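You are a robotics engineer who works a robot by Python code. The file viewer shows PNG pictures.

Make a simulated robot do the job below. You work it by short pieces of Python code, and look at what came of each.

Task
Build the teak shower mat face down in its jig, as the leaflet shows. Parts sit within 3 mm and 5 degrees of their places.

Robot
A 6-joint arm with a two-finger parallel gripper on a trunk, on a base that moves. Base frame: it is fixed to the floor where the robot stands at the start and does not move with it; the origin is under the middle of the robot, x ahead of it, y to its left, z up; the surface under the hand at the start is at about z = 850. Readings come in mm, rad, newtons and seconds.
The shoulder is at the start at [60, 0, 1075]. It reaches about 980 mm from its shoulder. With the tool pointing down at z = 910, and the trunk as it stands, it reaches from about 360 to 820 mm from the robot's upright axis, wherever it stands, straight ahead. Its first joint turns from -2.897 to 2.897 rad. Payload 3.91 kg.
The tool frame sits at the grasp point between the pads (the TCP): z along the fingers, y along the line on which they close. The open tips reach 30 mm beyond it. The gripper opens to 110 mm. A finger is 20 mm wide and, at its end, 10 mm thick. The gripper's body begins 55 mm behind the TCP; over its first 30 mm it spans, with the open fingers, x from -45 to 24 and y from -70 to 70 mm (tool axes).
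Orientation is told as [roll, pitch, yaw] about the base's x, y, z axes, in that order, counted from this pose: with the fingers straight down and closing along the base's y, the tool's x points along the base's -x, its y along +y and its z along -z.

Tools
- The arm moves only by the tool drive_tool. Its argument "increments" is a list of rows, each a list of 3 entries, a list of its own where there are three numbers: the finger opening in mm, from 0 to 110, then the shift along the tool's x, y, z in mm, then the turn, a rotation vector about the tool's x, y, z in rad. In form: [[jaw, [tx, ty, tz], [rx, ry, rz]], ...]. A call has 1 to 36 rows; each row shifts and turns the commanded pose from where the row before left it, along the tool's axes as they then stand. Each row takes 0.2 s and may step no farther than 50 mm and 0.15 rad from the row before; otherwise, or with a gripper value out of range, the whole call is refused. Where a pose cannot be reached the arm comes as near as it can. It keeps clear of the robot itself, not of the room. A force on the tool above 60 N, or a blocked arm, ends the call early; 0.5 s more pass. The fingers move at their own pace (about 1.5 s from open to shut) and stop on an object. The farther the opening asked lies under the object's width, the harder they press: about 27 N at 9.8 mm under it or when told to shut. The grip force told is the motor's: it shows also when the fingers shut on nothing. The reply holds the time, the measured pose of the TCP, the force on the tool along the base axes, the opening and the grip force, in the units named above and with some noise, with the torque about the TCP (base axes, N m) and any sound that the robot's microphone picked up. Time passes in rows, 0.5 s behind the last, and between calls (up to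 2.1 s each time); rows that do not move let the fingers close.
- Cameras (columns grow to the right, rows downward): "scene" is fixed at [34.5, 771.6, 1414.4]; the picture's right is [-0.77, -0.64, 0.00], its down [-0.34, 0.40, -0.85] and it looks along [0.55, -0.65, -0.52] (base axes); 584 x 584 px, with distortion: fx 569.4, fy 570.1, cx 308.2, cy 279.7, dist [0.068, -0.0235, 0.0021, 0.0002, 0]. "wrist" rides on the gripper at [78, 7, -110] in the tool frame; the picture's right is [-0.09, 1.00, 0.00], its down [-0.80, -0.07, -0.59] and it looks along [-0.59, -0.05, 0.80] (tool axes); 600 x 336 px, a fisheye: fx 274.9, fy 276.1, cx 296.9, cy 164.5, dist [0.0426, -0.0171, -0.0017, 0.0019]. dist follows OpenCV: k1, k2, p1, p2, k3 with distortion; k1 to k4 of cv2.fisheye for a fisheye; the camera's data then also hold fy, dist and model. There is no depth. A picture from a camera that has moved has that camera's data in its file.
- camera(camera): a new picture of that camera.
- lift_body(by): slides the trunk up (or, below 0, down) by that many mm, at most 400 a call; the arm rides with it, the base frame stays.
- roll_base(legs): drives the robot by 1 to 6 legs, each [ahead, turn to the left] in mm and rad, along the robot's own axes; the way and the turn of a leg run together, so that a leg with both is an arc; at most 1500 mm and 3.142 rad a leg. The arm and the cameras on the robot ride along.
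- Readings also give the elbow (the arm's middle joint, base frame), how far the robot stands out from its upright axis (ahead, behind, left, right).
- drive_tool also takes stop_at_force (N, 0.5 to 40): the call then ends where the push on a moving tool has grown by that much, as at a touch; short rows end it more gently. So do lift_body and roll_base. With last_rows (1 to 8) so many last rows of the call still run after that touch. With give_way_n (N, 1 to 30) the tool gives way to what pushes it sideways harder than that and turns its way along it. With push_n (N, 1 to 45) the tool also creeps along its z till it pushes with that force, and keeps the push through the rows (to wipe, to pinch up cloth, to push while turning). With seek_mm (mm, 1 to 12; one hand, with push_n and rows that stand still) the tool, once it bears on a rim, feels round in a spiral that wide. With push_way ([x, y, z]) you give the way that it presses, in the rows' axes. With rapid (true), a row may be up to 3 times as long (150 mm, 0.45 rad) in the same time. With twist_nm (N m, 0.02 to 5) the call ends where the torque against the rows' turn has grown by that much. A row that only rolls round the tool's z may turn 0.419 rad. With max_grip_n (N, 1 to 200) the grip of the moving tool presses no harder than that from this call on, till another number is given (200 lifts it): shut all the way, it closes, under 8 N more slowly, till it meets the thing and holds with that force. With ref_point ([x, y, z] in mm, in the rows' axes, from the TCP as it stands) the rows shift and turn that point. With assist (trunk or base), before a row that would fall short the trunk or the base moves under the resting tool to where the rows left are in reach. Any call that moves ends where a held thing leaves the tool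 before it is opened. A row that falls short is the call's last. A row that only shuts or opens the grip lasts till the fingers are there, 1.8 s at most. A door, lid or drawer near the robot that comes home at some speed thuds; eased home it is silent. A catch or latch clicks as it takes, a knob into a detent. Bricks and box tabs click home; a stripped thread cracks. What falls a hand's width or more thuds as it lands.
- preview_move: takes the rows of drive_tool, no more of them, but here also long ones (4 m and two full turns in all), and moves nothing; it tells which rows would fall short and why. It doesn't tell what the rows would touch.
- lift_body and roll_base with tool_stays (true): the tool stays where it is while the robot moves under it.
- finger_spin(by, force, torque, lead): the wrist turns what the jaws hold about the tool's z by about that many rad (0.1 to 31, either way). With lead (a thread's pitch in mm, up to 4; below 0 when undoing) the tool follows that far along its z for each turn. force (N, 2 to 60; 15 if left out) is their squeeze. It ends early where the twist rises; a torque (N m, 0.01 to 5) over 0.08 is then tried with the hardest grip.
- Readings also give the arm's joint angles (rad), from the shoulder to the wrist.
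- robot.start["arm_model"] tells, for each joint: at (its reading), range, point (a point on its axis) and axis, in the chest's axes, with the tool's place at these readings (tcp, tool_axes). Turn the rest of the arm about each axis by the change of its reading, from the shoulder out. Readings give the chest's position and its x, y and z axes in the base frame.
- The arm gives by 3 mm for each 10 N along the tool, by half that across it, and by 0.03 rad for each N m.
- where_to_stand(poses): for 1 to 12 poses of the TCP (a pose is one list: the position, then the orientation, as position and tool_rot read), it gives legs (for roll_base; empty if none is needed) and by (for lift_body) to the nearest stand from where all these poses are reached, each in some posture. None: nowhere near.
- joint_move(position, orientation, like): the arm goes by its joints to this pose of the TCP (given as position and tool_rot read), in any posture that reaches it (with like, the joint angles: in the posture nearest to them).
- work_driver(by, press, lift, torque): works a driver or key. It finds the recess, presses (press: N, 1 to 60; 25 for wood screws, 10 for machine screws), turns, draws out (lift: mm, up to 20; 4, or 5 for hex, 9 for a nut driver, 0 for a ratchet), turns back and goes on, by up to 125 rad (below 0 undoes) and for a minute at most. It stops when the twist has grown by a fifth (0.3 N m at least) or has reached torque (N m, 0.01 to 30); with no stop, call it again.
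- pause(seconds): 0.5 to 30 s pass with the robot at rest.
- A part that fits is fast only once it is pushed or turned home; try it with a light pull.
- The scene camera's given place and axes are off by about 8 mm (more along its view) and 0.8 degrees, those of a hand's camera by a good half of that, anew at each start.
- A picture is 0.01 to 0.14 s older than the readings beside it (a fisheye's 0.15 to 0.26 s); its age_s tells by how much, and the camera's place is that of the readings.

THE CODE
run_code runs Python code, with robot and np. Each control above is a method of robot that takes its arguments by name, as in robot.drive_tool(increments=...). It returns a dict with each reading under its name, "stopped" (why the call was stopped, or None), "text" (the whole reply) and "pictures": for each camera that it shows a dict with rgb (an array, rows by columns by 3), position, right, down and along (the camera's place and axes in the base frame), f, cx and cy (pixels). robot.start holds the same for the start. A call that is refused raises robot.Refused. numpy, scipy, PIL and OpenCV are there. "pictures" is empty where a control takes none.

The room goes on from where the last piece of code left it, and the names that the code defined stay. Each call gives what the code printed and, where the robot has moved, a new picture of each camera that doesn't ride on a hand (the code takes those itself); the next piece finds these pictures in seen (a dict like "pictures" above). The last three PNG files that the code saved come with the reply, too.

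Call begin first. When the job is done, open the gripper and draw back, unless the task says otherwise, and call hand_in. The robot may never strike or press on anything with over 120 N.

Request:
begin()

```text
The code runs in /workdir/runs/start0.
t: 0.0
position: [352.0, -245.9, 1125.9]
tool_rot: [0.0, 0.0, -0.001]
ft_force: [0.3, -0.7, -0.1]
wrist_torque: [-0.04, 0.0, 0.01]
width: 110.1
grip_force: 0.0
joint angles: [0.7, 0.003, 0.0, 2.068, 0.0, 1.07, -0.7]
elbow: [92.0, -25.2, 1473.2]
trunk travel left (down, up): [-500.0, 110.0]
robot x, y, heading: [-0.2, 0.7, -0.003]
stands out: [409.0, 260.0, 263.0, 316.0]
chest position: [0.2, 0.3, 1075.0]
chest axes: [[1.0, 0.0001, 0.0], [-0.0001, 1.0, 0.0], [0.0, 0.0, 1.0]]
at 0 s; pictures: scene
```

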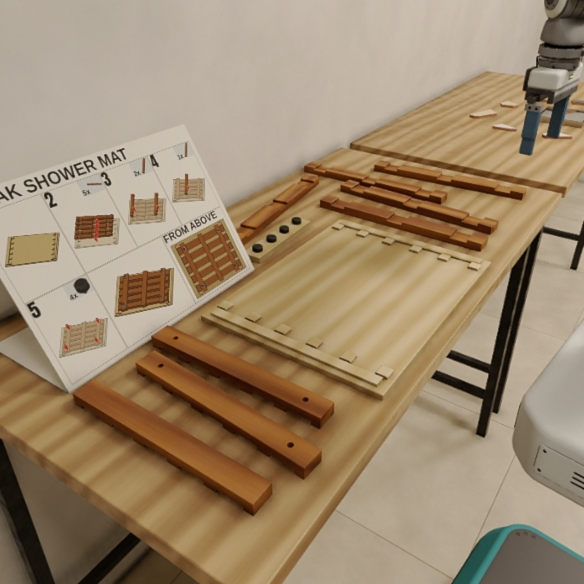

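```python
import json
from PIL import Image
def show(d,depth=0):
    for k,v in d.items():
        if k=='rgb': print(' '*depth,k,v.shape)
        elif isinstance(v,dict):
            print(' '*depth,k); show(v,depth+2)
        else: print(' '*depth,k,v)
show(robot.start)
r=robot.camera(camera='wrist')
show(r)
Image.fromarray(r['pictures']['wrist']['rgb']).save('w.png')
s=robot.start['pictures']['scene']['rgb']
Image.fromarray(s).crop((0,110,280,400)).resize((1120,1160),Image.LANCZOS).save('leaf.png')
Image.fromarray(s).crop((200,140,560,400)).resize((1440,1040),Image.LANCZOS).save('jig.png')
```

```text
stopped None
 text t: 0.0
position: [352.0, -245.9, 1125.9]
tool_rot: [0.0, 0.0, -0.001]
ft_force: [0.3, -0.7, -0.1]
wrist_torque: [-0.04, 0.0, 0.01]
width: 110.1
grip_force: 0.0
joint angles: [0.7, 0.003, 0.0, 2.068, 0.0, 1.07, -0.7]
elbow: [92.0, -25.2, 1473.2]
trunk travel left (down, up): [-500.0, 110.0]
robot x, y, heading: [-0.2, 0.7, -0.003]
stands out: [409.0, 260.0, 263.0, 316.0]
chest position: [0.2, 0.3, 1075.0]
chest axes: [[1.0, 0.0001, 0.0], [-0.0001, 1.0, 0.0], [0.0, 0.0, 1.0]]
 t 0.0
 position [352.0, -245.9, 1125.9]
 tool_rot [0.0, 0.0, -0.001]
 ft_force [0.3, -0.7, -0.1]
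 wrist_torque [-0.04, 0.0, 0.01]
 width 110.1
 grip_force 0.0
 joint angles [0.7, 0.003, 0.0, 2.068, 0.0, 1.07, -0.7]
 elbow [92.0, -25.2, 1473.2]
 trunk travel left (down, up) [-500.0, 110.0]
 robot x, y, heading [-0.2, 0.7, -0.003]
 stands out [409.0, 260.0, 263.0, 316.0]
 chest position [0.2, 0.3, 1075.0]
 chest axes [[1.0, 0.0001, 0.0], [-0.0001, 1.0, 0.0], [0.0, 0.0, 1.0]]
 pictures
   scene
     position [  34.5  771.6 1414.4]
     right [-0.7658 -0.6431  0.    ]
     down [-0.3355  0.3995 -0.8531]
     along [ 0.5487 -0.6533 -0.5217]
     f 569.4
     cx 308.2
     cy 279.7
     fy 570.1
     dist [ 0.068  -0.0235  0.0021  0.0002  0.    ]
     model radial
     age_s 0.117
     rgb (584, 584, 3)
   wrist
     position [ 273.2 -239.  1235.5]
     right [8.95e-02 9.96e-01 4.00e-04]
     down [ 0.8006 -0.0722  0.5948]
     along [ 0.5925 -0.053  -0.8039]
     f 274.9
     cx 296.9
     cy 164.5
     fy 276.1
     dist [ 0.0426 -0.0171 -0.0017  0.0019]
     model fisheye
     age_s 0.197
     rgb (336, 600, 3)
 arm_model
   at [0.70005, 0.00349, 0.0, 2.06909, 0.0, 1.06901, -0.70005]
   range [[-2.86234, 2.86234], [-1.46608, 2.05949], [0.0, 0.0], [0.03491, 2.56563], [-2.86234, 2.86234], [-2.00713, 2.00713], [-3.00197, 3.00197]]
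   point [[60.0, 0.0, -159.8], [60.0, 0.0, 0.2], [60.3, -0.3, 120.2], [89.9, -25.2, 400.0], [183.2, -103.8, 376.2], [351.9, -246.0, 255.2], [351.9, -246.0, 185.2]]
   axis [[0.0, 0.0, -1.0], [0.6443, 0.7648, 0.0], [0.0, 0.0, 0.0], [0.6443, 0.7648, 0.0], [0.6706, -0.5648, -0.4809], [0.6442, 0.7648, 0.0], [0.0, 0.0, -1.0]]
   slides [False, False, False, False, False, False, False]
   tcp [351.9, -246.0, 50.2]
   tool_axes [[-1.0, 0.0, 0.0], [0.0, 1.0, 0.0], [0.0, 0.0, -1.0]]
 stopped None
 text taken
 taken 
 pictures
   wrist
     position [ 273.2 -239.  1235.5]
     right [8.95e-02 9.96e-01 4.00e-04]
     down [ 0.8006 -0.0722  0.5948]
     along [ 0.5925 -0.053  -0.8039]
     f 274.9
     cx 296.9
     cy 164.5
     fy 276.1
     dist [ 0.0426 -0.0171 -0.0017  0.0019]
     model fisheye
     age_s 0.197
     rgb (336, 600, 3)
at 0 s; pictures: w.png, leaf.png, jig.png
```

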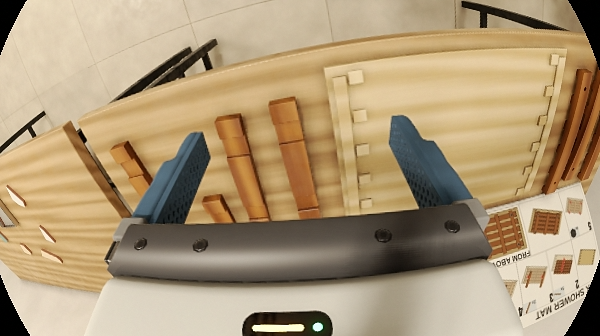

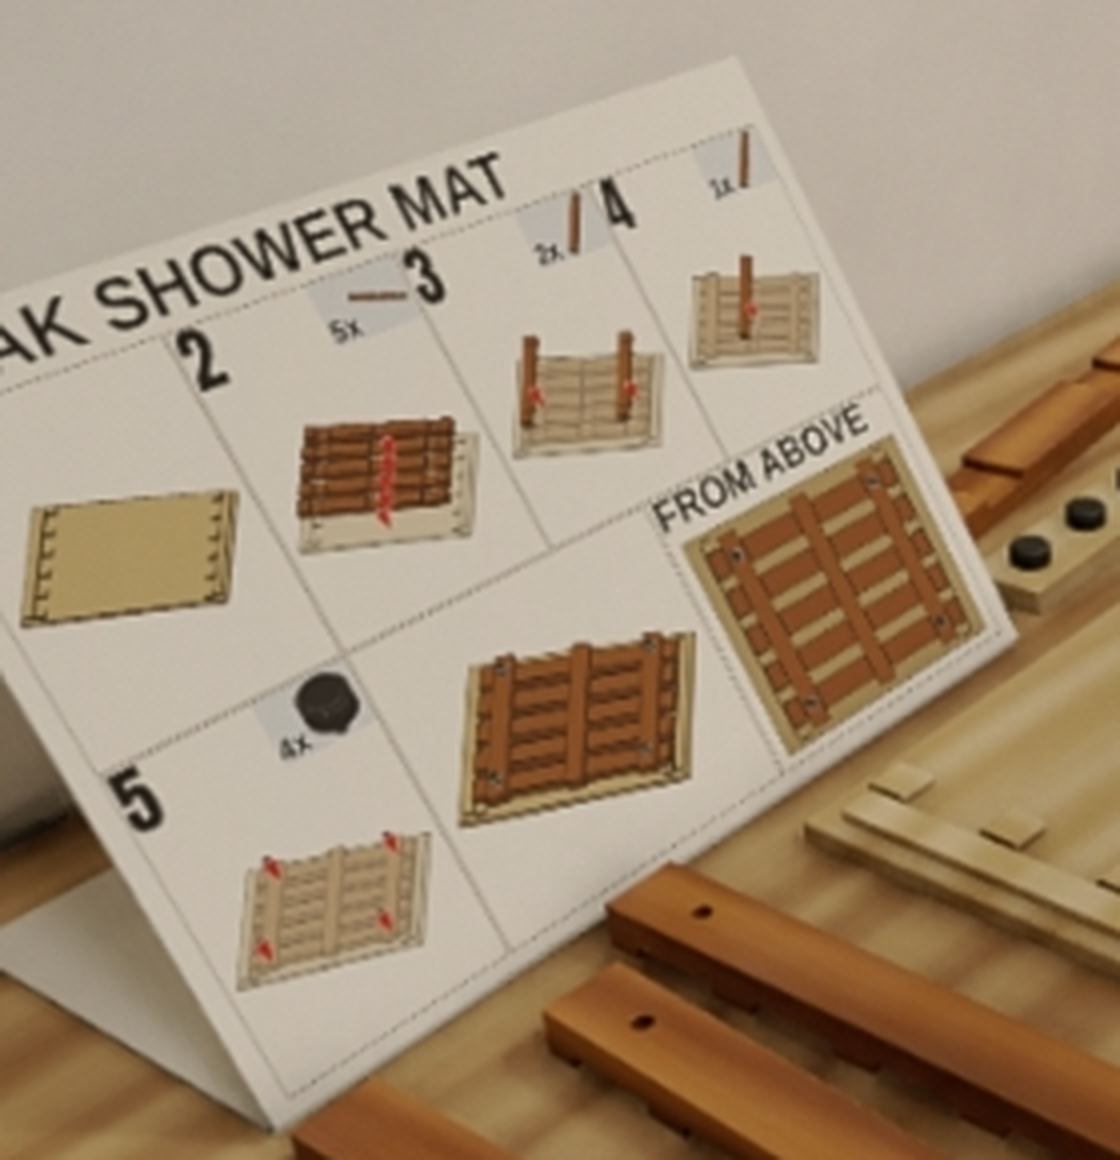

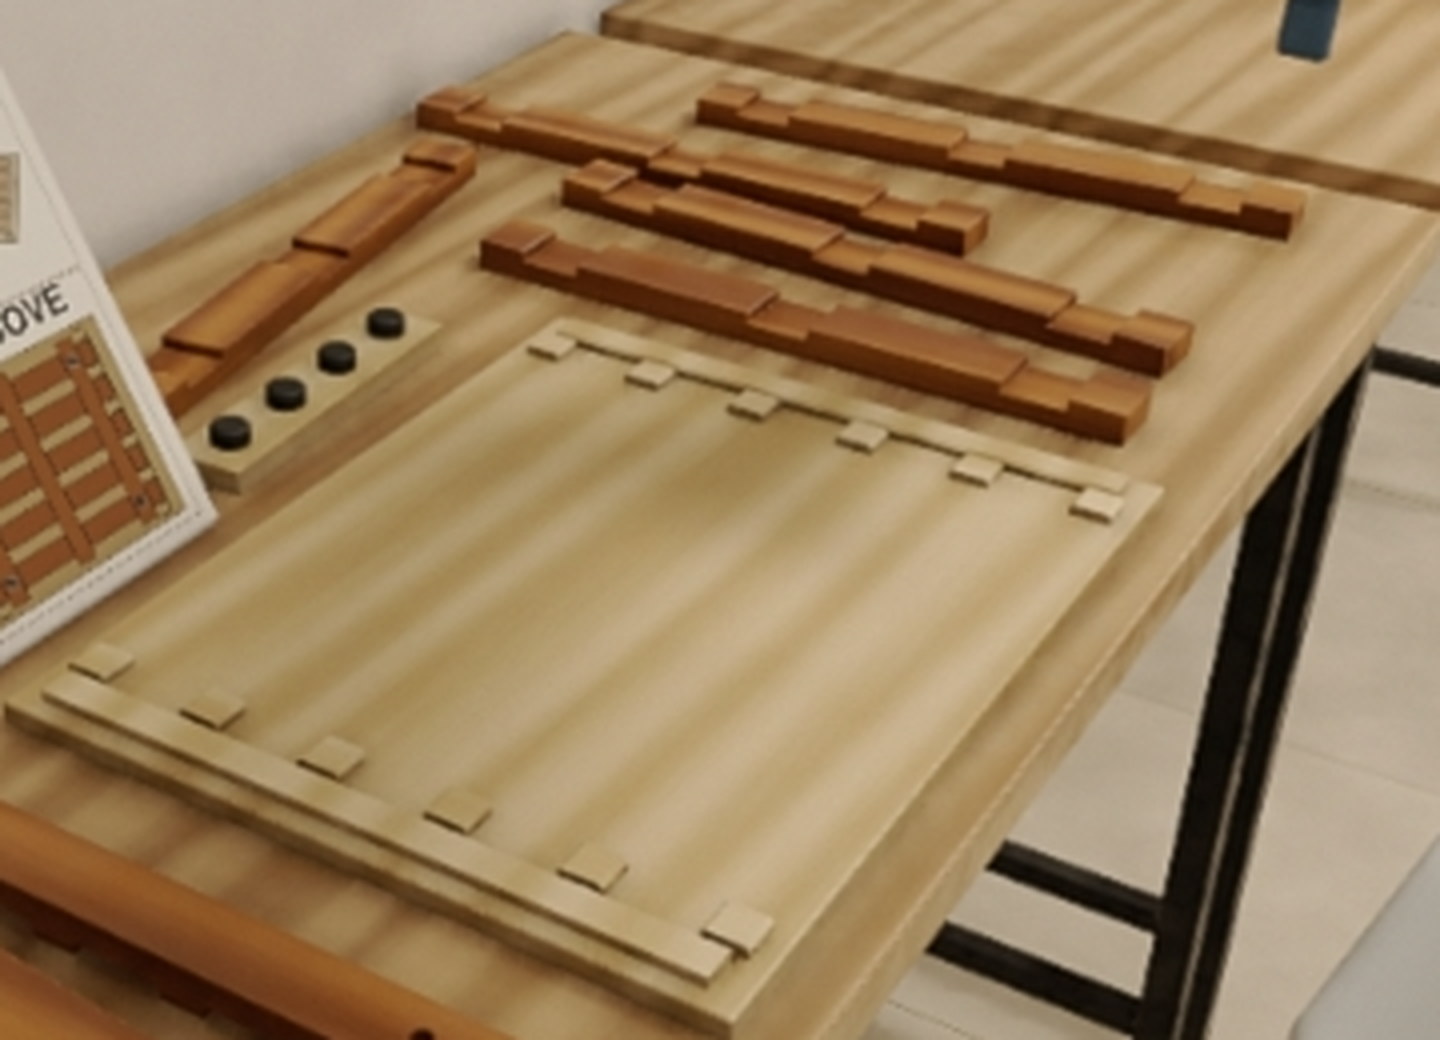

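```python
import cv2, pickle, os
from scipy.spatial.transform import Rotation as Rot
from PIL import ImageDraw
np.set_printoptions(precision=2,suppress=True,linewidth=160)
def Kof(p): return np.array([[p['f'],0,p['cx']],[0,p['fy'],p['cy']],[0,0,1.]])
def Rof(p):
    M=np.array([p['right'],p['down'],p['along']],float).T
    u,s,vt=np.linalg.svd(M); return u@vt
def rays_cam(p,uv):
    uv=np.array(uv,float).reshape(-1,2)
    if p['model']=='fisheye':
        x=(uv[:,0]-p['cx'])/p['f']; y=(uv[:,1]-p['cy'])/p['fy']
        td=np.hypot(x,y); th=td.copy(); k=p['dist']
        for i in range(20):
            th=td/(1+k[0]*th**2+k[1]*th**4+k[2]*th**6+k[3]*th**8)
        s=np.sin(th)/np.maximum(td,1e-12)
        return np.c_[x*s,y*s,np.cos(th)]
    n=cv2.undistortPoints(uv.reshape(-1,1,2),Kof(p),np.array(p['dist'],float)).reshape(-1,2)
    d=np.c_[n,np.ones(len(n))]; return d/np.linalg.norm(d,axis=1)[:,None]
def rays(p,uv): return rays_cam(p,uv)@Rof(p).T
def back(p,uv,z):
    d=rays(p,uv); o=np.array(p['position'],float)
    return o+d*((z-o[2])/d[:,2])[:,None]
def proj(p,P):
    P=np.array(P,float).reshape(-1,3)
    c=(P-np.array(p['position']))@Rof(p); k=p['dist']
    if p['model']=='fisheye':
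        r=np.hypot(c[:,0],c[:,1]); th=np.arctan2(r,c[:,2])
        td=th*(1+k[0]*th**2+k[1]*th**4+k[2]*th**6+k[3]*th**8)
        s=td/np.maximum(r,1e-12)
        return np.c_[p['cx']+p['f']*c[:,0]*s,p['cy']+p['fy']*c[:,1]*s]
    x=c[:,0]/c[:,2]; y=c[:,1]/c[:,2]; r2=x*x+y*y
    g=1+k[0]*r2+k[1]*r2**2+k[4]*r2**3
    xd=x*g+2*k[2]*x*y+k[3]*(r2+2*x*x); yd=y*g+k[2]*(r2+2*y*y)+2*k[3]*x*y
    return np.c_[p['cx']+p['f']*xd,p['cy']+p['fy']*yd]
def ortho(p,x0,x1,y0,y1,z,s=2.,grid=50,interp=cv2.INTER_CUBIC):
    # image up = +x, image left = +y
    H=int((x1-x0)*s); W=int((y1-y0)*s)
    X=x1-(np.arange(H)+.5)/s; Y=y1-(np.arange(W)+.5)/s
    XX,YY=np.meshgrid(X,Y,indexing='ij')
    uv=proj(p,np.c_[XX.ravel(),YY.ravel(),np.full(XX.size,z)]).astype(np.float32)
    im=cv2.remap(p['rgb'],uv[:,0].reshape(H,W),uv[:,1].reshape(H,W),interp)
    im=Image.fromarray(im)
    if grid:
        d=ImageDraw.Draw(im)
        for x in np.arange(np.ceil(x0/grid)*grid,x1,grid):
            d.text((2,(x1-x)*s-5),'%d'%x,fill=(0,0,255))
            for y in np.arange(np.ceil(y0/grid)*grid,y1,grid):
                u,v=(y1-y)*s,(x1-x)*s
                d.line([u-3,v,u+3,v],fill=(0,0,255)); d.line([u,v-3,u,v+3],fill=(0,0,255))
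        for y in np.arange(np.ceil(y0/grid)*grid,y1,grid):
            d.text(((y1-y)*s-8,2),'%d'%y,fill=(0,0,255))
    return im
sc0=robot.start['pictures']['scene']; w0=r['pictures']['wrist']
ortho(sc0,250,950,-650,650,865,s=1.2).save('o1.png')
ortho(w0,250,950,-650,650,865,s=1.2).save('o2.png')
```

```text
at 0 s; pictures: o1.png, o2.png
```

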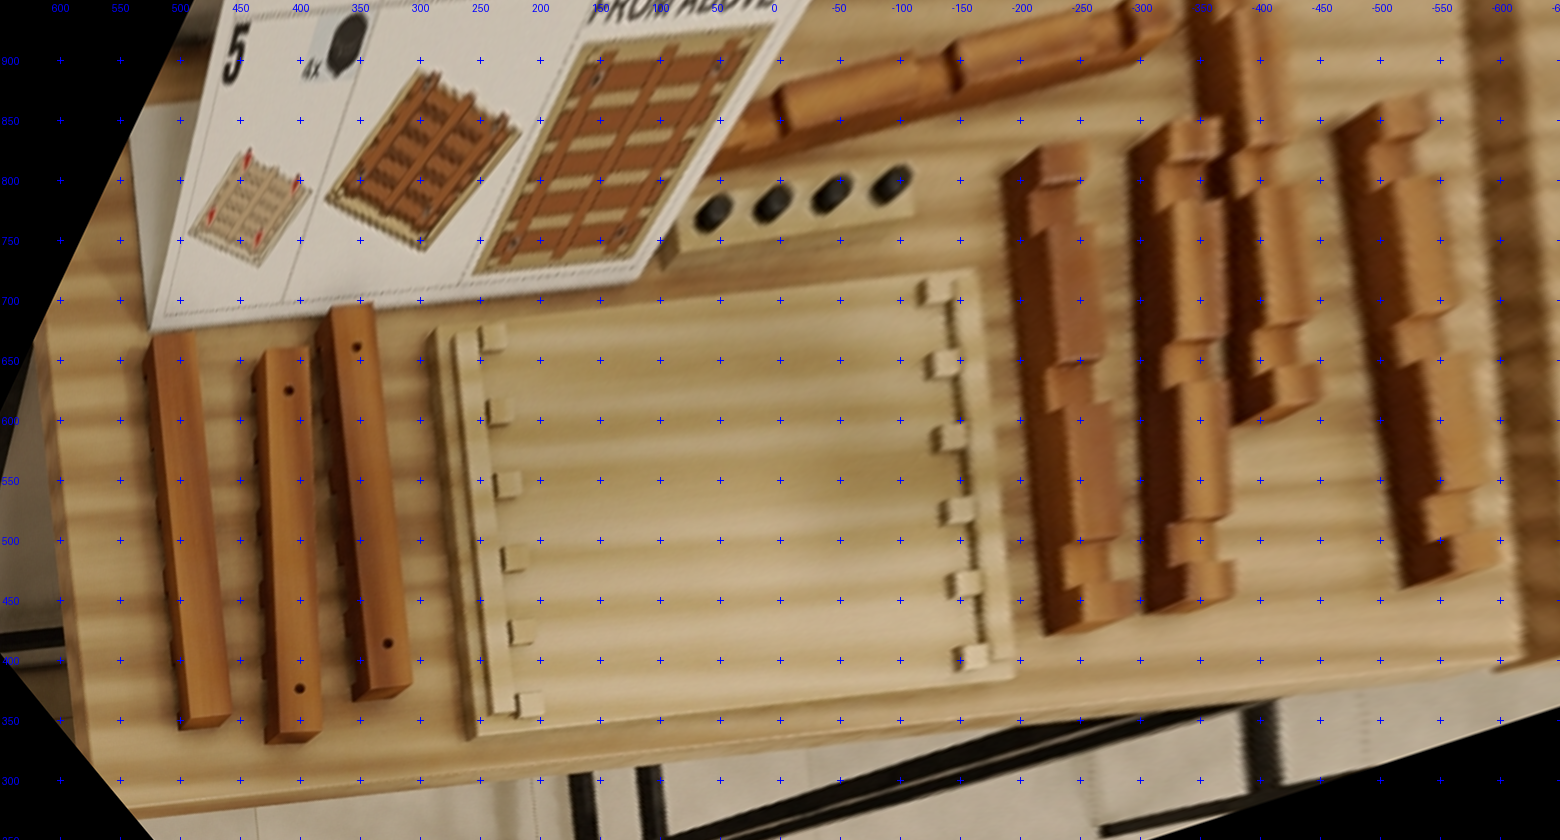

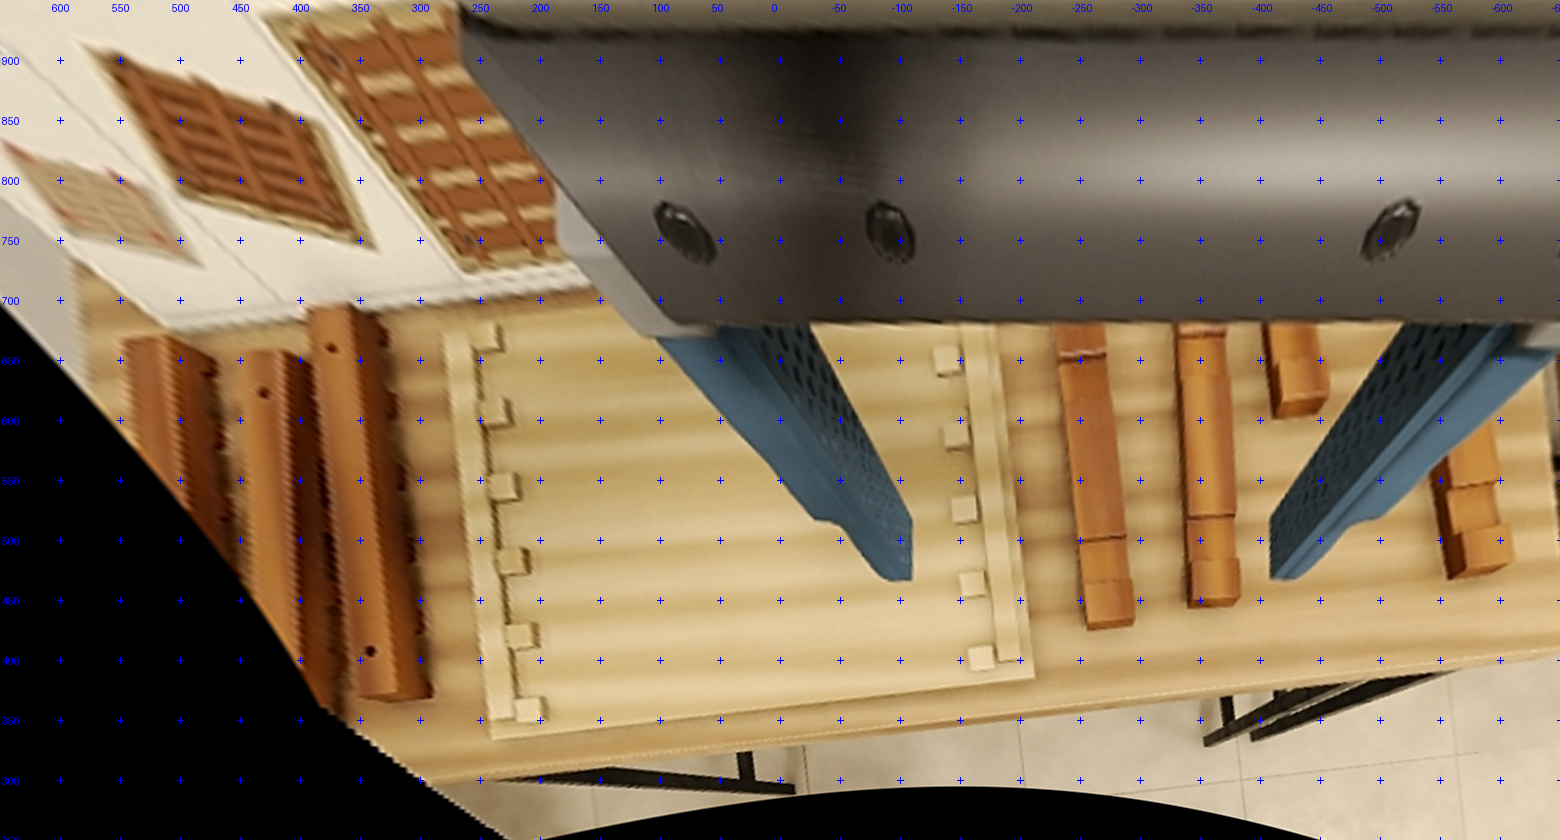

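```python
R0=np.diag([-1.,1,-1])
def RR(yaw=0,pitch=0,roll=0): return Rot.from_euler('xyz',[roll,pitch,yaw]).as_matrix()@R0
def Rrep(r): return Rot.from_euler('xyz',r['tool_rot']).as_matrix()@R0
ST={'last':robot.start,'jaw':110.}
def brief(r,tag=''):
    print(tag,'t',r['t'],'p',r['position'],'rot',r['tool_rot'],'F',r['ft_force'],'T',r['wrist_torque'],'w',r['width'],'g',r['grip_force'],'stop',r['stopped'])
    for ln in r['text'].split('\n'):
        if not ln.startswith(('t:','position','tool_rot','ft_force','wrist_torque','width','grip_force','joint angles','elbow','trunk travel','robot x','stands out','chest')): print('    >',ln)
def mkrows(p0,Ra,p1,Rb,jaw,step=40.,rstep=0.12,n=None):
    p0=np.array(p0,float);p1=np.array(p1,float)
    rv=Rot.from_matrix(Ra.T@Rb).as_rotvec()
    if n is None: n=int(max(1,np.ceil(np.linalg.norm(p1-p0)/step),np.ceil(np.linalg.norm(rv)/rstep)))
    rows=[];R=Ra.copy()
    for i in range(n):
        rows.append([float(jaw),[float(v) for v in R.T@((p1-p0)/n)],[float(v) for v in rv/n]])
        R=R@Rot.from_rotvec(rv/n).as_matrix()
    return rows
def drive(rows,**kw):
    r=robot.drive_tool(increments=rows,**kw); ST['last']=r; ST['jaw']=rows[-1][0]; return r
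def cur(): return np.array(ST['last']['position'],float),Rrep(ST['last'])
def goto(p,R=None,jaw=None,step=40.,rstep=0.12,hold=0,quiet=False,**kw):
    p0,Ra=cur()
    if R is None: R=Ra
    if jaw is None: jaw=ST['jaw']
    rows=mkrows(p0,Ra,p,R,jaw,step,rstep)+[[float(jaw),[0,0,0],[0,0,0]]]*hold
    while rows:
        r=drive(rows[:36],**kw); rows=rows[36:]
        if r['stopped']: break
    if not quiet or r['stopped']: brief(r)
    return r
PICS=[]
def snap(name=None):
    r0=robot.pause(seconds=0.5); ST['last']=r0
    p=robot.camera(camera='wrist')['pictures']['wrist']
    p['tcp']=np.array(r0['position'],float); p['Rt']=Rrep(r0); p['width']=r0['width']; p['joints']=r0['joint angles']
    PICS.append(p)
    if name: Image.fromarray(p['rgb']).resize((1500,840),Image.BICUBIC).save(name)
    return p
r=goto([420,50,1125],RR(0.1))
print(r['text']); print(r.keys(), r['pictures'].keys())
p=snap('w1.png'); brief(ST['last'])
```

```text
t 2.2 p [419.6, 49.7, 1124.9] rot [-0.003, -0.003, 0.098] F [0.4, -0.3, 0.4] T [0.01, 0.02, -0.04] w 110.1 g 0.1 stop None
    > joints allow a turn about the tool's z of: [2.967, -2.967]
t: 2.2
position: [419.6, 49.7, 1124.9]
tool_rot: [-0.003, -0.003, 0.098]
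ft_force: [0.4, -0.3, 0.4]
wrist_torque: [0.01, 0.02, -0.04]
width: 110.1
grip_force: 0.1
joint angles: [-0.138, -0.042, 0.0, 2.121, -0.003, 1.059, 0.04]
elbow: [80.4, 4.0, 1475.7]
joints allow a turn about the tool's z of: [2.967, -2.967]
trunk travel left (down, up): [-500.0, 110.0]
robot x, y, heading: [-0.2, 0.7, -0.003]
stands out: [467.0, 260.0, 263.0, 263.0]
chest position: [0.5, 0.4, 1075.0]
chest axes: [[1.0, 0.0001, -0.0003], [-0.0001, 1.0, -0.0001], [0.0003, 0.0001, 1.0]]
dict_keys(['stopped', 'text', 't', 'position', 'tool_rot', 'ft_force', 'wrist_torque', 'width', 'grip_force', 'joint angles', 'elbow', "joints allow a turn about the tool's z of", 'trunk travel left (down, up)', 'robot x, y, heading', 'stands out', 'chest position', 'chest axes', 'pictures']) dict_keys([])
 t 2.8 p [419.4, 49.5, 1125.0] rot [-0.003, -0.003, 0.098] F [0.2, -0.2, 0.2] T [-0.02, -0.01, 0.01] w 110.1 g 0.1 stop None
    > mean force: [-0.48, 0.04, -0.06]
at 3 s; pictures: scene, w1.png
```

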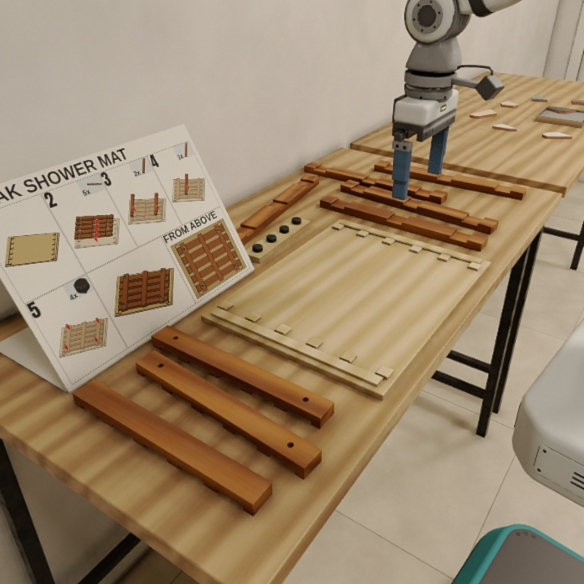

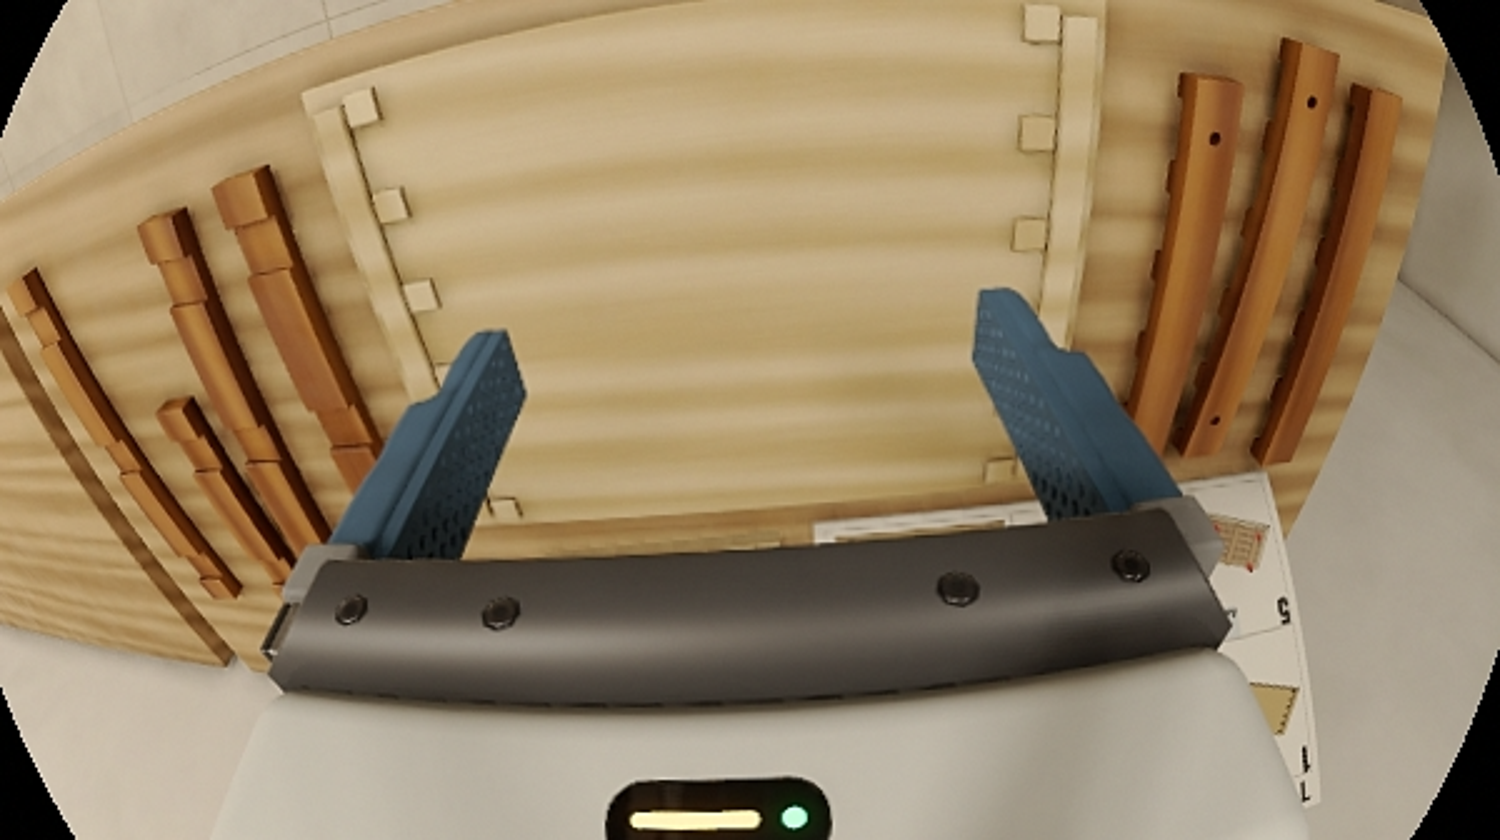

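```python
BR,BL=back(sc0,[[254,269],[69,392]],850); print(BR,BL)
d=rays(sc0,[[184.5,124.5]])[0]; e=(BL-BR)/np.linalg.norm(BL-BR)
t=((BR-sc0['position'])@e)/(d@e); TR=sc0['position']+t*d; print(TR,np.linalg.norm(TR-BR))
r=goto([600,330,1130],RR(0.1,-0.45))
p=snap(); 
def planeimg(p,O,ex,ey,W,H,s=3):
    a=(np.arange(int(W*s))+.5)/s;b=(np.arange(int(H*s))+.5)/s
    A,B=np.meshgrid(a,b)
    uv=proj(p,O+A.reshape(-1,1)*ex+B.reshape(-1,1)*ey).astype(np.float32)
    return Image.fromarray(cv2.remap(p['rgb'],uv[:,0].reshape(A.shape),uv[:,1].reshape(A.shape),cv2.INTER_CUBIC))
up=(TR-BR)/np.linalg.norm(TR-BR); TL=BL+(TR-BR)
planeimg(p,TL+e*20+up*20,-e,-up,460,340).save('leaf.png')
```

```text
[735.23 102.35 850.  ] [692.44 517.48 850.  ]
[ 880.21  117.29 1108.86] 297.07132858362223
 t 5.0 p [600.2, 330.3, 1129.6] rot [0.004, -0.443, 0.105] F [-0.7, -0.7, 0.2] T [0.02, 0.02, 0.03] w 110.1 g 0.0 stop None
    > joints allow a turn about the tool's z of: [2.269, -3.665]
at 5 s; pictures: scene, leaf.png
```

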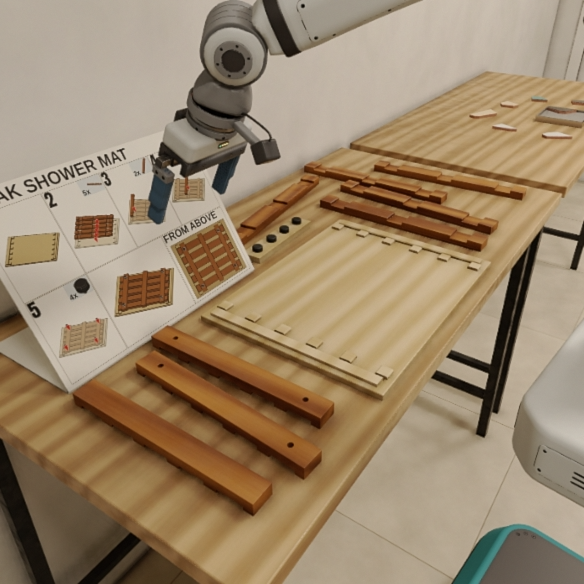

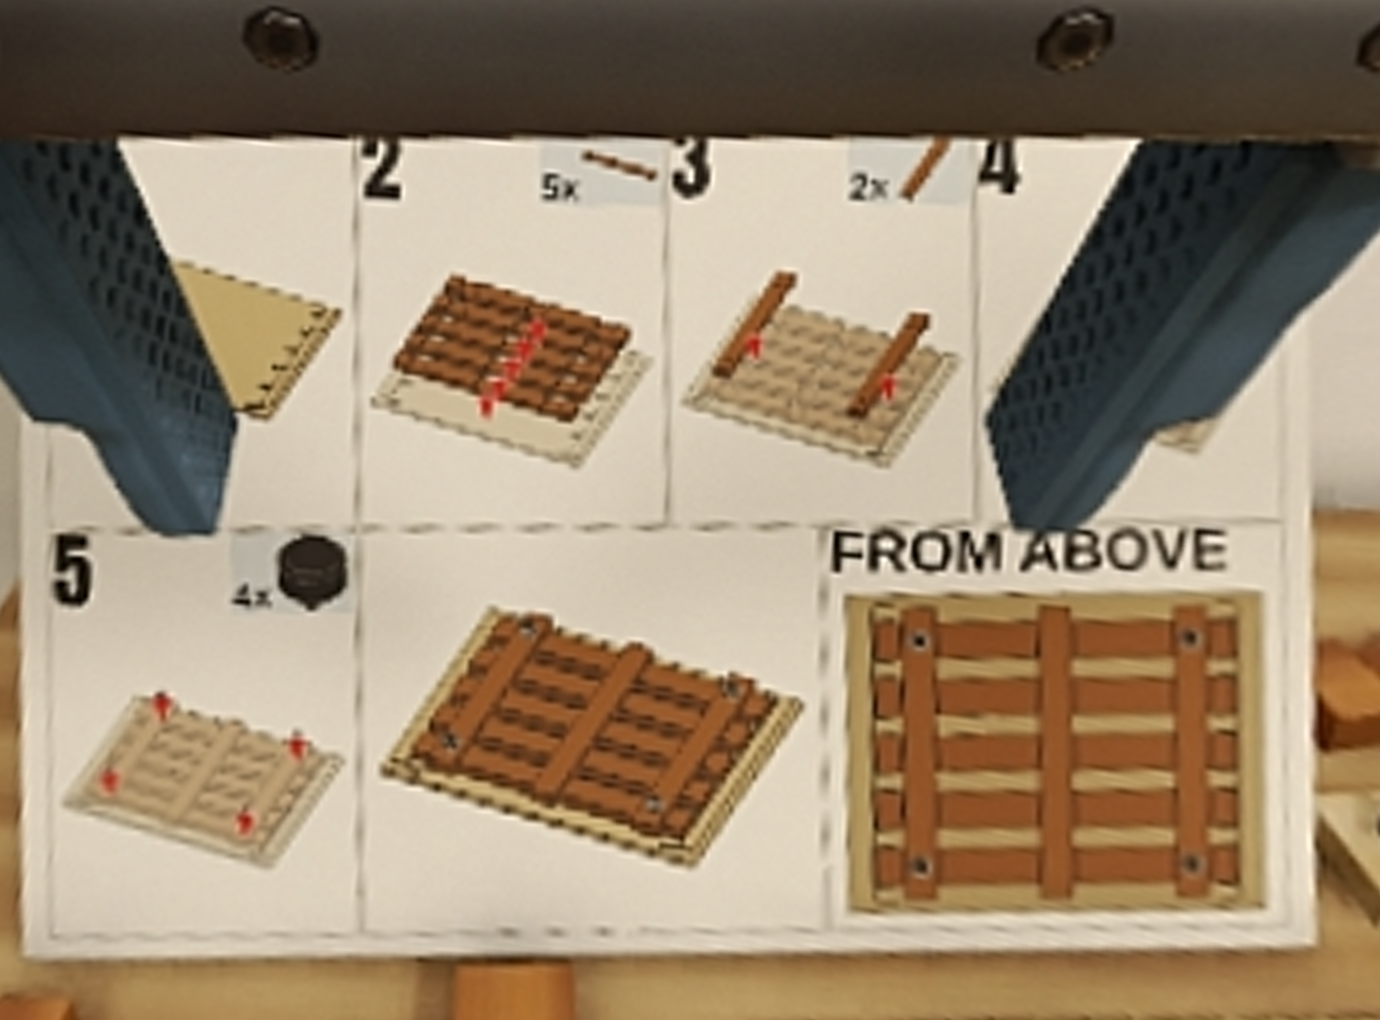

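```python
r=goto([715,200,1030],RR(0.1,-0.45))
p=snap(); planeimg(p,TL-e*200-up*120,-e,-up,230,190,s=5).save('leaf1.png')
r=goto([735,290,1130],RR(0.1,-0.6))
p=snap(); planeimg(p,TL-e*60+up*10,-e,-up,370,190,s=4).save('leaf2.png')
r=goto([690,400,1050],RR(0.1,-0.45))
p=snap(); planeimg(p,TL+e*10-up*120,-e,-up,280,190,s=5).save('leaf3.png')
```

```text
t 7.1 p [714.9, 199.3, 1031.3] rot [-0.008, -0.45, 0.097] F [0.4, -0.5, 0.4] T [0.02, 0.02, -0.02] w 110.1 g 0.1 stop None
    > joints allow a turn about the tool's z of: [2.618, -3.316]
 t 8.9 p [736.1, 292.2, 1128.8] rot [0.0, -0.6, 0.098] F [0.4, 0.2, 0.1] T [0.0, 0.02, 0.0] w 110.1 g 0.0 stop None
    > joints allow a turn about the tool's z of: [2.443, -3.491]
 t 10.7 p [689.0, 397.9, 1052.3] rot [0.007, -0.451, 0.098] F [0.2, 0.2, 0.0] T [0.02, 0.01, -0.03] w 110.1 g 0.1 stop None
    > joints allow a turn about the tool's z of: [2.269, -3.665]
at 11 s; pictures: scene, leaf1.png, leaf2.png, leaf3.png
```

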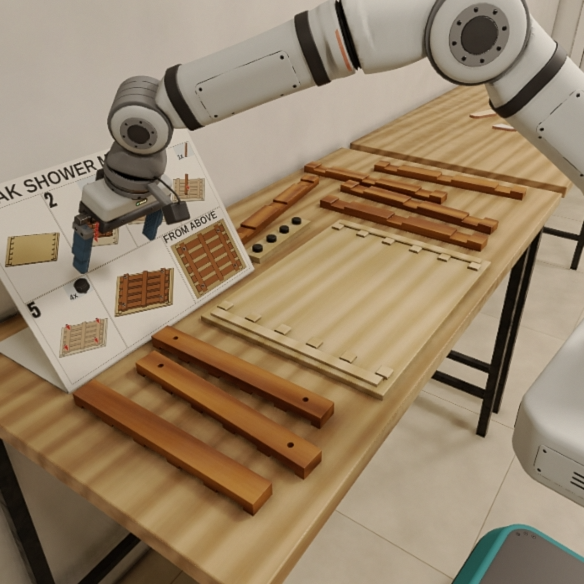

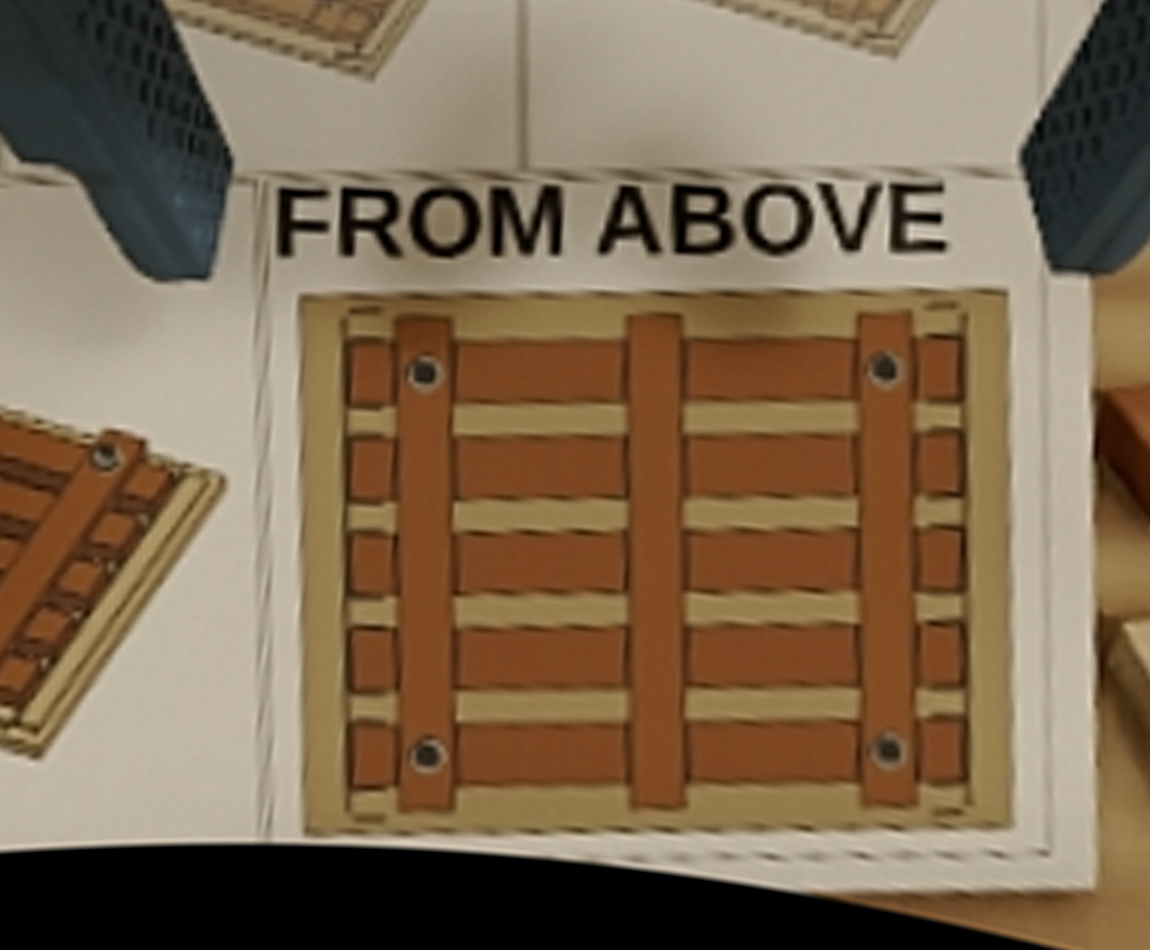

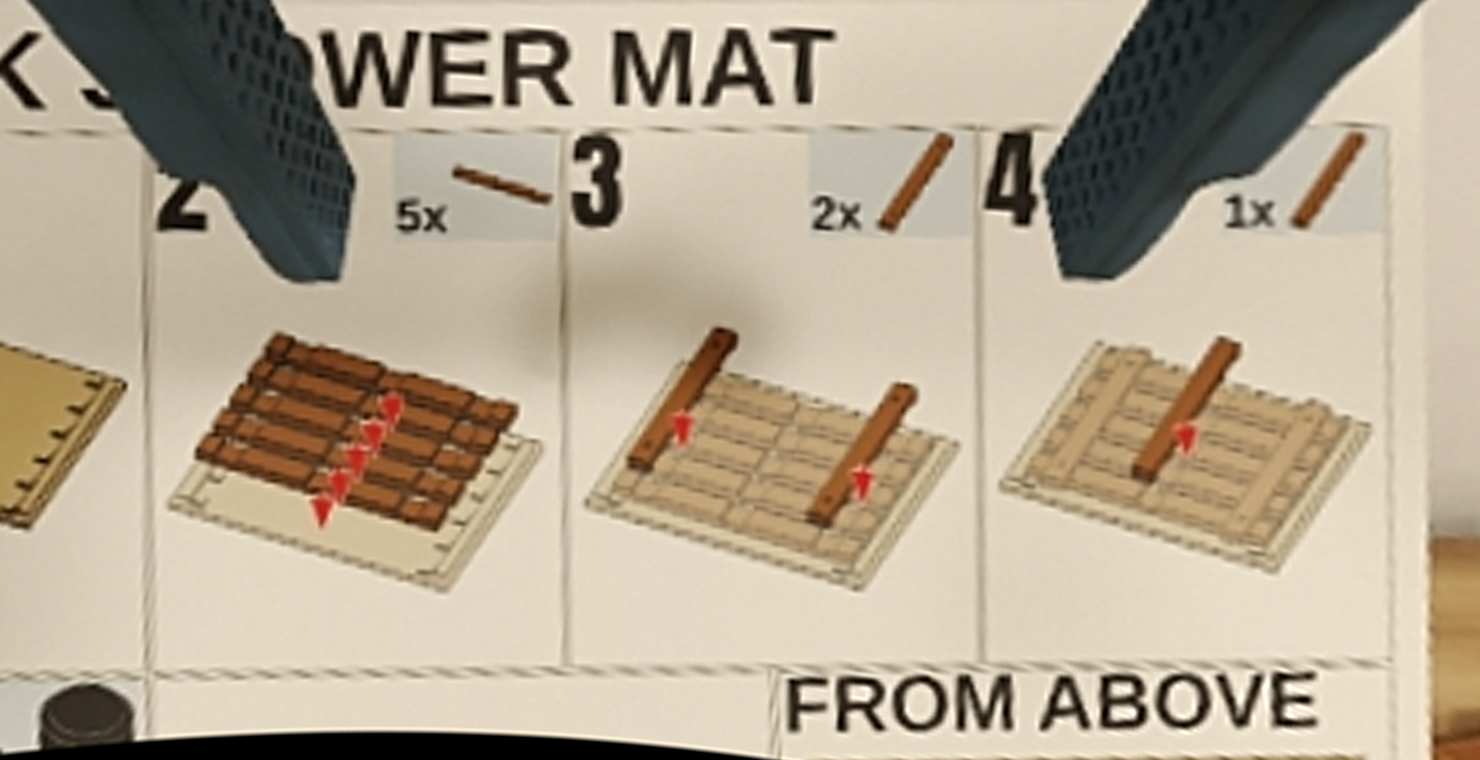

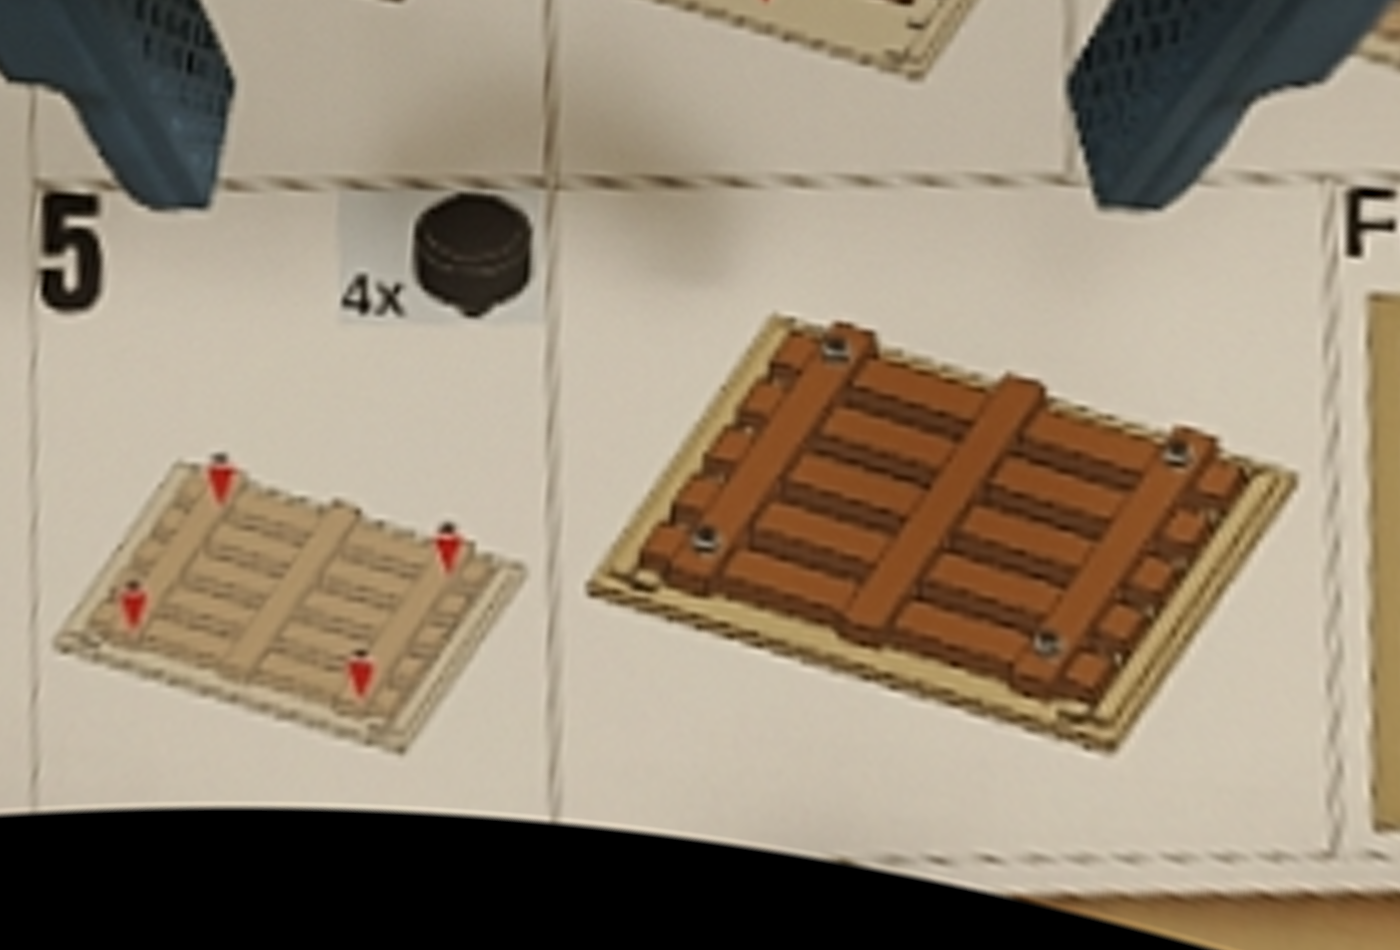

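```python
CAL=[]
def brief(r,tag=''):
    print(tag,'t',r['t'],'p',r['position'],'rot',r['tool_rot'],'F',r['ft_force'],'T',r['wrist_torque'],'w',r['width'],'g',r['grip_force'],'stop',r['stopped'])
    for ln in r['text'].split('\n'):
        if not ln.startswith(('t:','position','tool_rot','ft_force','wrist_torque','width','grip_force','joint angles','elbow','trunk travel','robot x','stands out','chest','joints allow')): print('    >',ln)
views=[([600,380,1060],RR(0.1,0)),([610,385,970],RR(0.1,0)),([560,385,960],RR(0.1,0)),([450,370,1080],RR(0.1,0.1)),([400,370,980],RR(0.1,0.1)),([380,365,950],RR(0.1,0.2)),
 ([420,330,980],RR(0.9,0)),([450,330,1000],RR(1.6,0)),([580,350,980],RR(1.6,0)),([520,300,1080],RR(1.6,0,0.0)),
 ([560,360,1000],RR(0.7,0)),([570,410,1000],RR(-0.6,0)),([560,410,1000],RR(-1.4,0)),([420,410,980],RR(-1.4,0)),([400,390,980],RR(-0.6,0)),([480,300,1050],RR(0.1,0.1,0.3))]
for P,R in views:
    r=goto(P,R,quiet=True)
    p=snap(); CAL.append(p); print(np.round(p['tcp']-P,1),np.round(Rot.from_matrix(p['Rt']@R.T).as_rotvec(),3).tolist(),r['joint angles'])
def sheet(ps,cols=3,name='sheet.png',sc=1):
    W,H=int(600*sc),int(240*sc)
    im=Image.new('RGB',(W*cols,H*((len(ps)+cols-1)//cols)))
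    for i,p in enumerate(ps): im.paste(Image.fromarray(p['rgb'][:240]).resize((W,H)),((i%cols)*W,(i//cols)*H))
    im.save(name)
sheet(CAL)
```

```text
[-0.9 -1.7  0.2] [0.002, 0.0, 0.0] [-0.616, 0.733, 0.0, 1.161, -0.003, 1.244, 0.515]
[ 1.9  2.3 -1.5] [0.002, 0.0, 0.0] [-0.613, 0.852, 0.0, 1.196, 0.002, 1.094, 0.511]
[-0.8 -0.6  0.4] [-0.007, -0.003, 0.001] [-0.66, 0.754, 0.0, 1.412, -0.01, 0.977, 0.565]
[-1.  -0.9 -1.2] [-0.0, 0.004, 0.002] [-0.737, 0.445, 0.0, 1.599, 0.066, 1.18, 0.607]
[ 1.1 -0.1  1.6] [0.003, -0.003, -0.002] [-0.801, 0.487, 0.0, 1.834, 0.084, 0.894, 0.646]
[-0.4 -0.5 -0.1] [-0.003, -0.001, 0.001] [-0.801, 0.538, 0.0, 1.862, 0.159, 0.899, 0.593]
[-0.7  1.4 -1.2] [-0.0, 0.004, -0.003] [-0.744, 0.436, 0.0, 1.925, 0.003, 0.784, -0.159]
[-0.2 -1.1  1.1] [-0.002, -0.003, 0.001] [-0.702, 0.445, 0.0, 1.84, -0.002, 0.859, -0.901]
[0.2 1.4 0.6] [0.002, -0.003, -0.001] [-0.592, 0.723, 0.0, 1.408, 0.002, 1.011, -1.011]
[-0.3 -0.7 -0.8] [-0.0, 0.002, -0.002] [-0.578, 0.433, 0.0, 1.618, 0.0, 1.091, -1.023]
[ 1.3  0.3 -0.4] [0.003, -0.002, 0.001] [-0.623, 0.674, 0.0, 1.436, 0.0, 1.026, -0.075]
[-0.9  1.1  1.1] [-0.001, 0.003, 0.002] [-0.677, 0.77, 0.0, 1.262, 0.002, 1.112, 1.276]
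[ 1.3 -1.4 -0.9] [0.0, 0.003, 0.001] [-0.684, 0.75, 0.0, 1.3, 0.003, 1.093, 2.084]
[-1.4  0.  -1. ] [0.003, -0.004, 0.002] [-0.853, 0.543, 0.0, 1.74, -0.003, 0.853, 2.253]
[0.6 0.4 0.4] [0.0, 0.002, -0.005] [-0.853, 0.489, 0.0, 1.831, 0.002, 0.822, 1.454]
[-0.2  0.4  0.1] [-0.002, -0.002, -0.002] [-0.497, 0.382, 0.0, 1.813, 0.387, 0.955, 0.183]
at 42 s; pictures: scene, sheet.png
```

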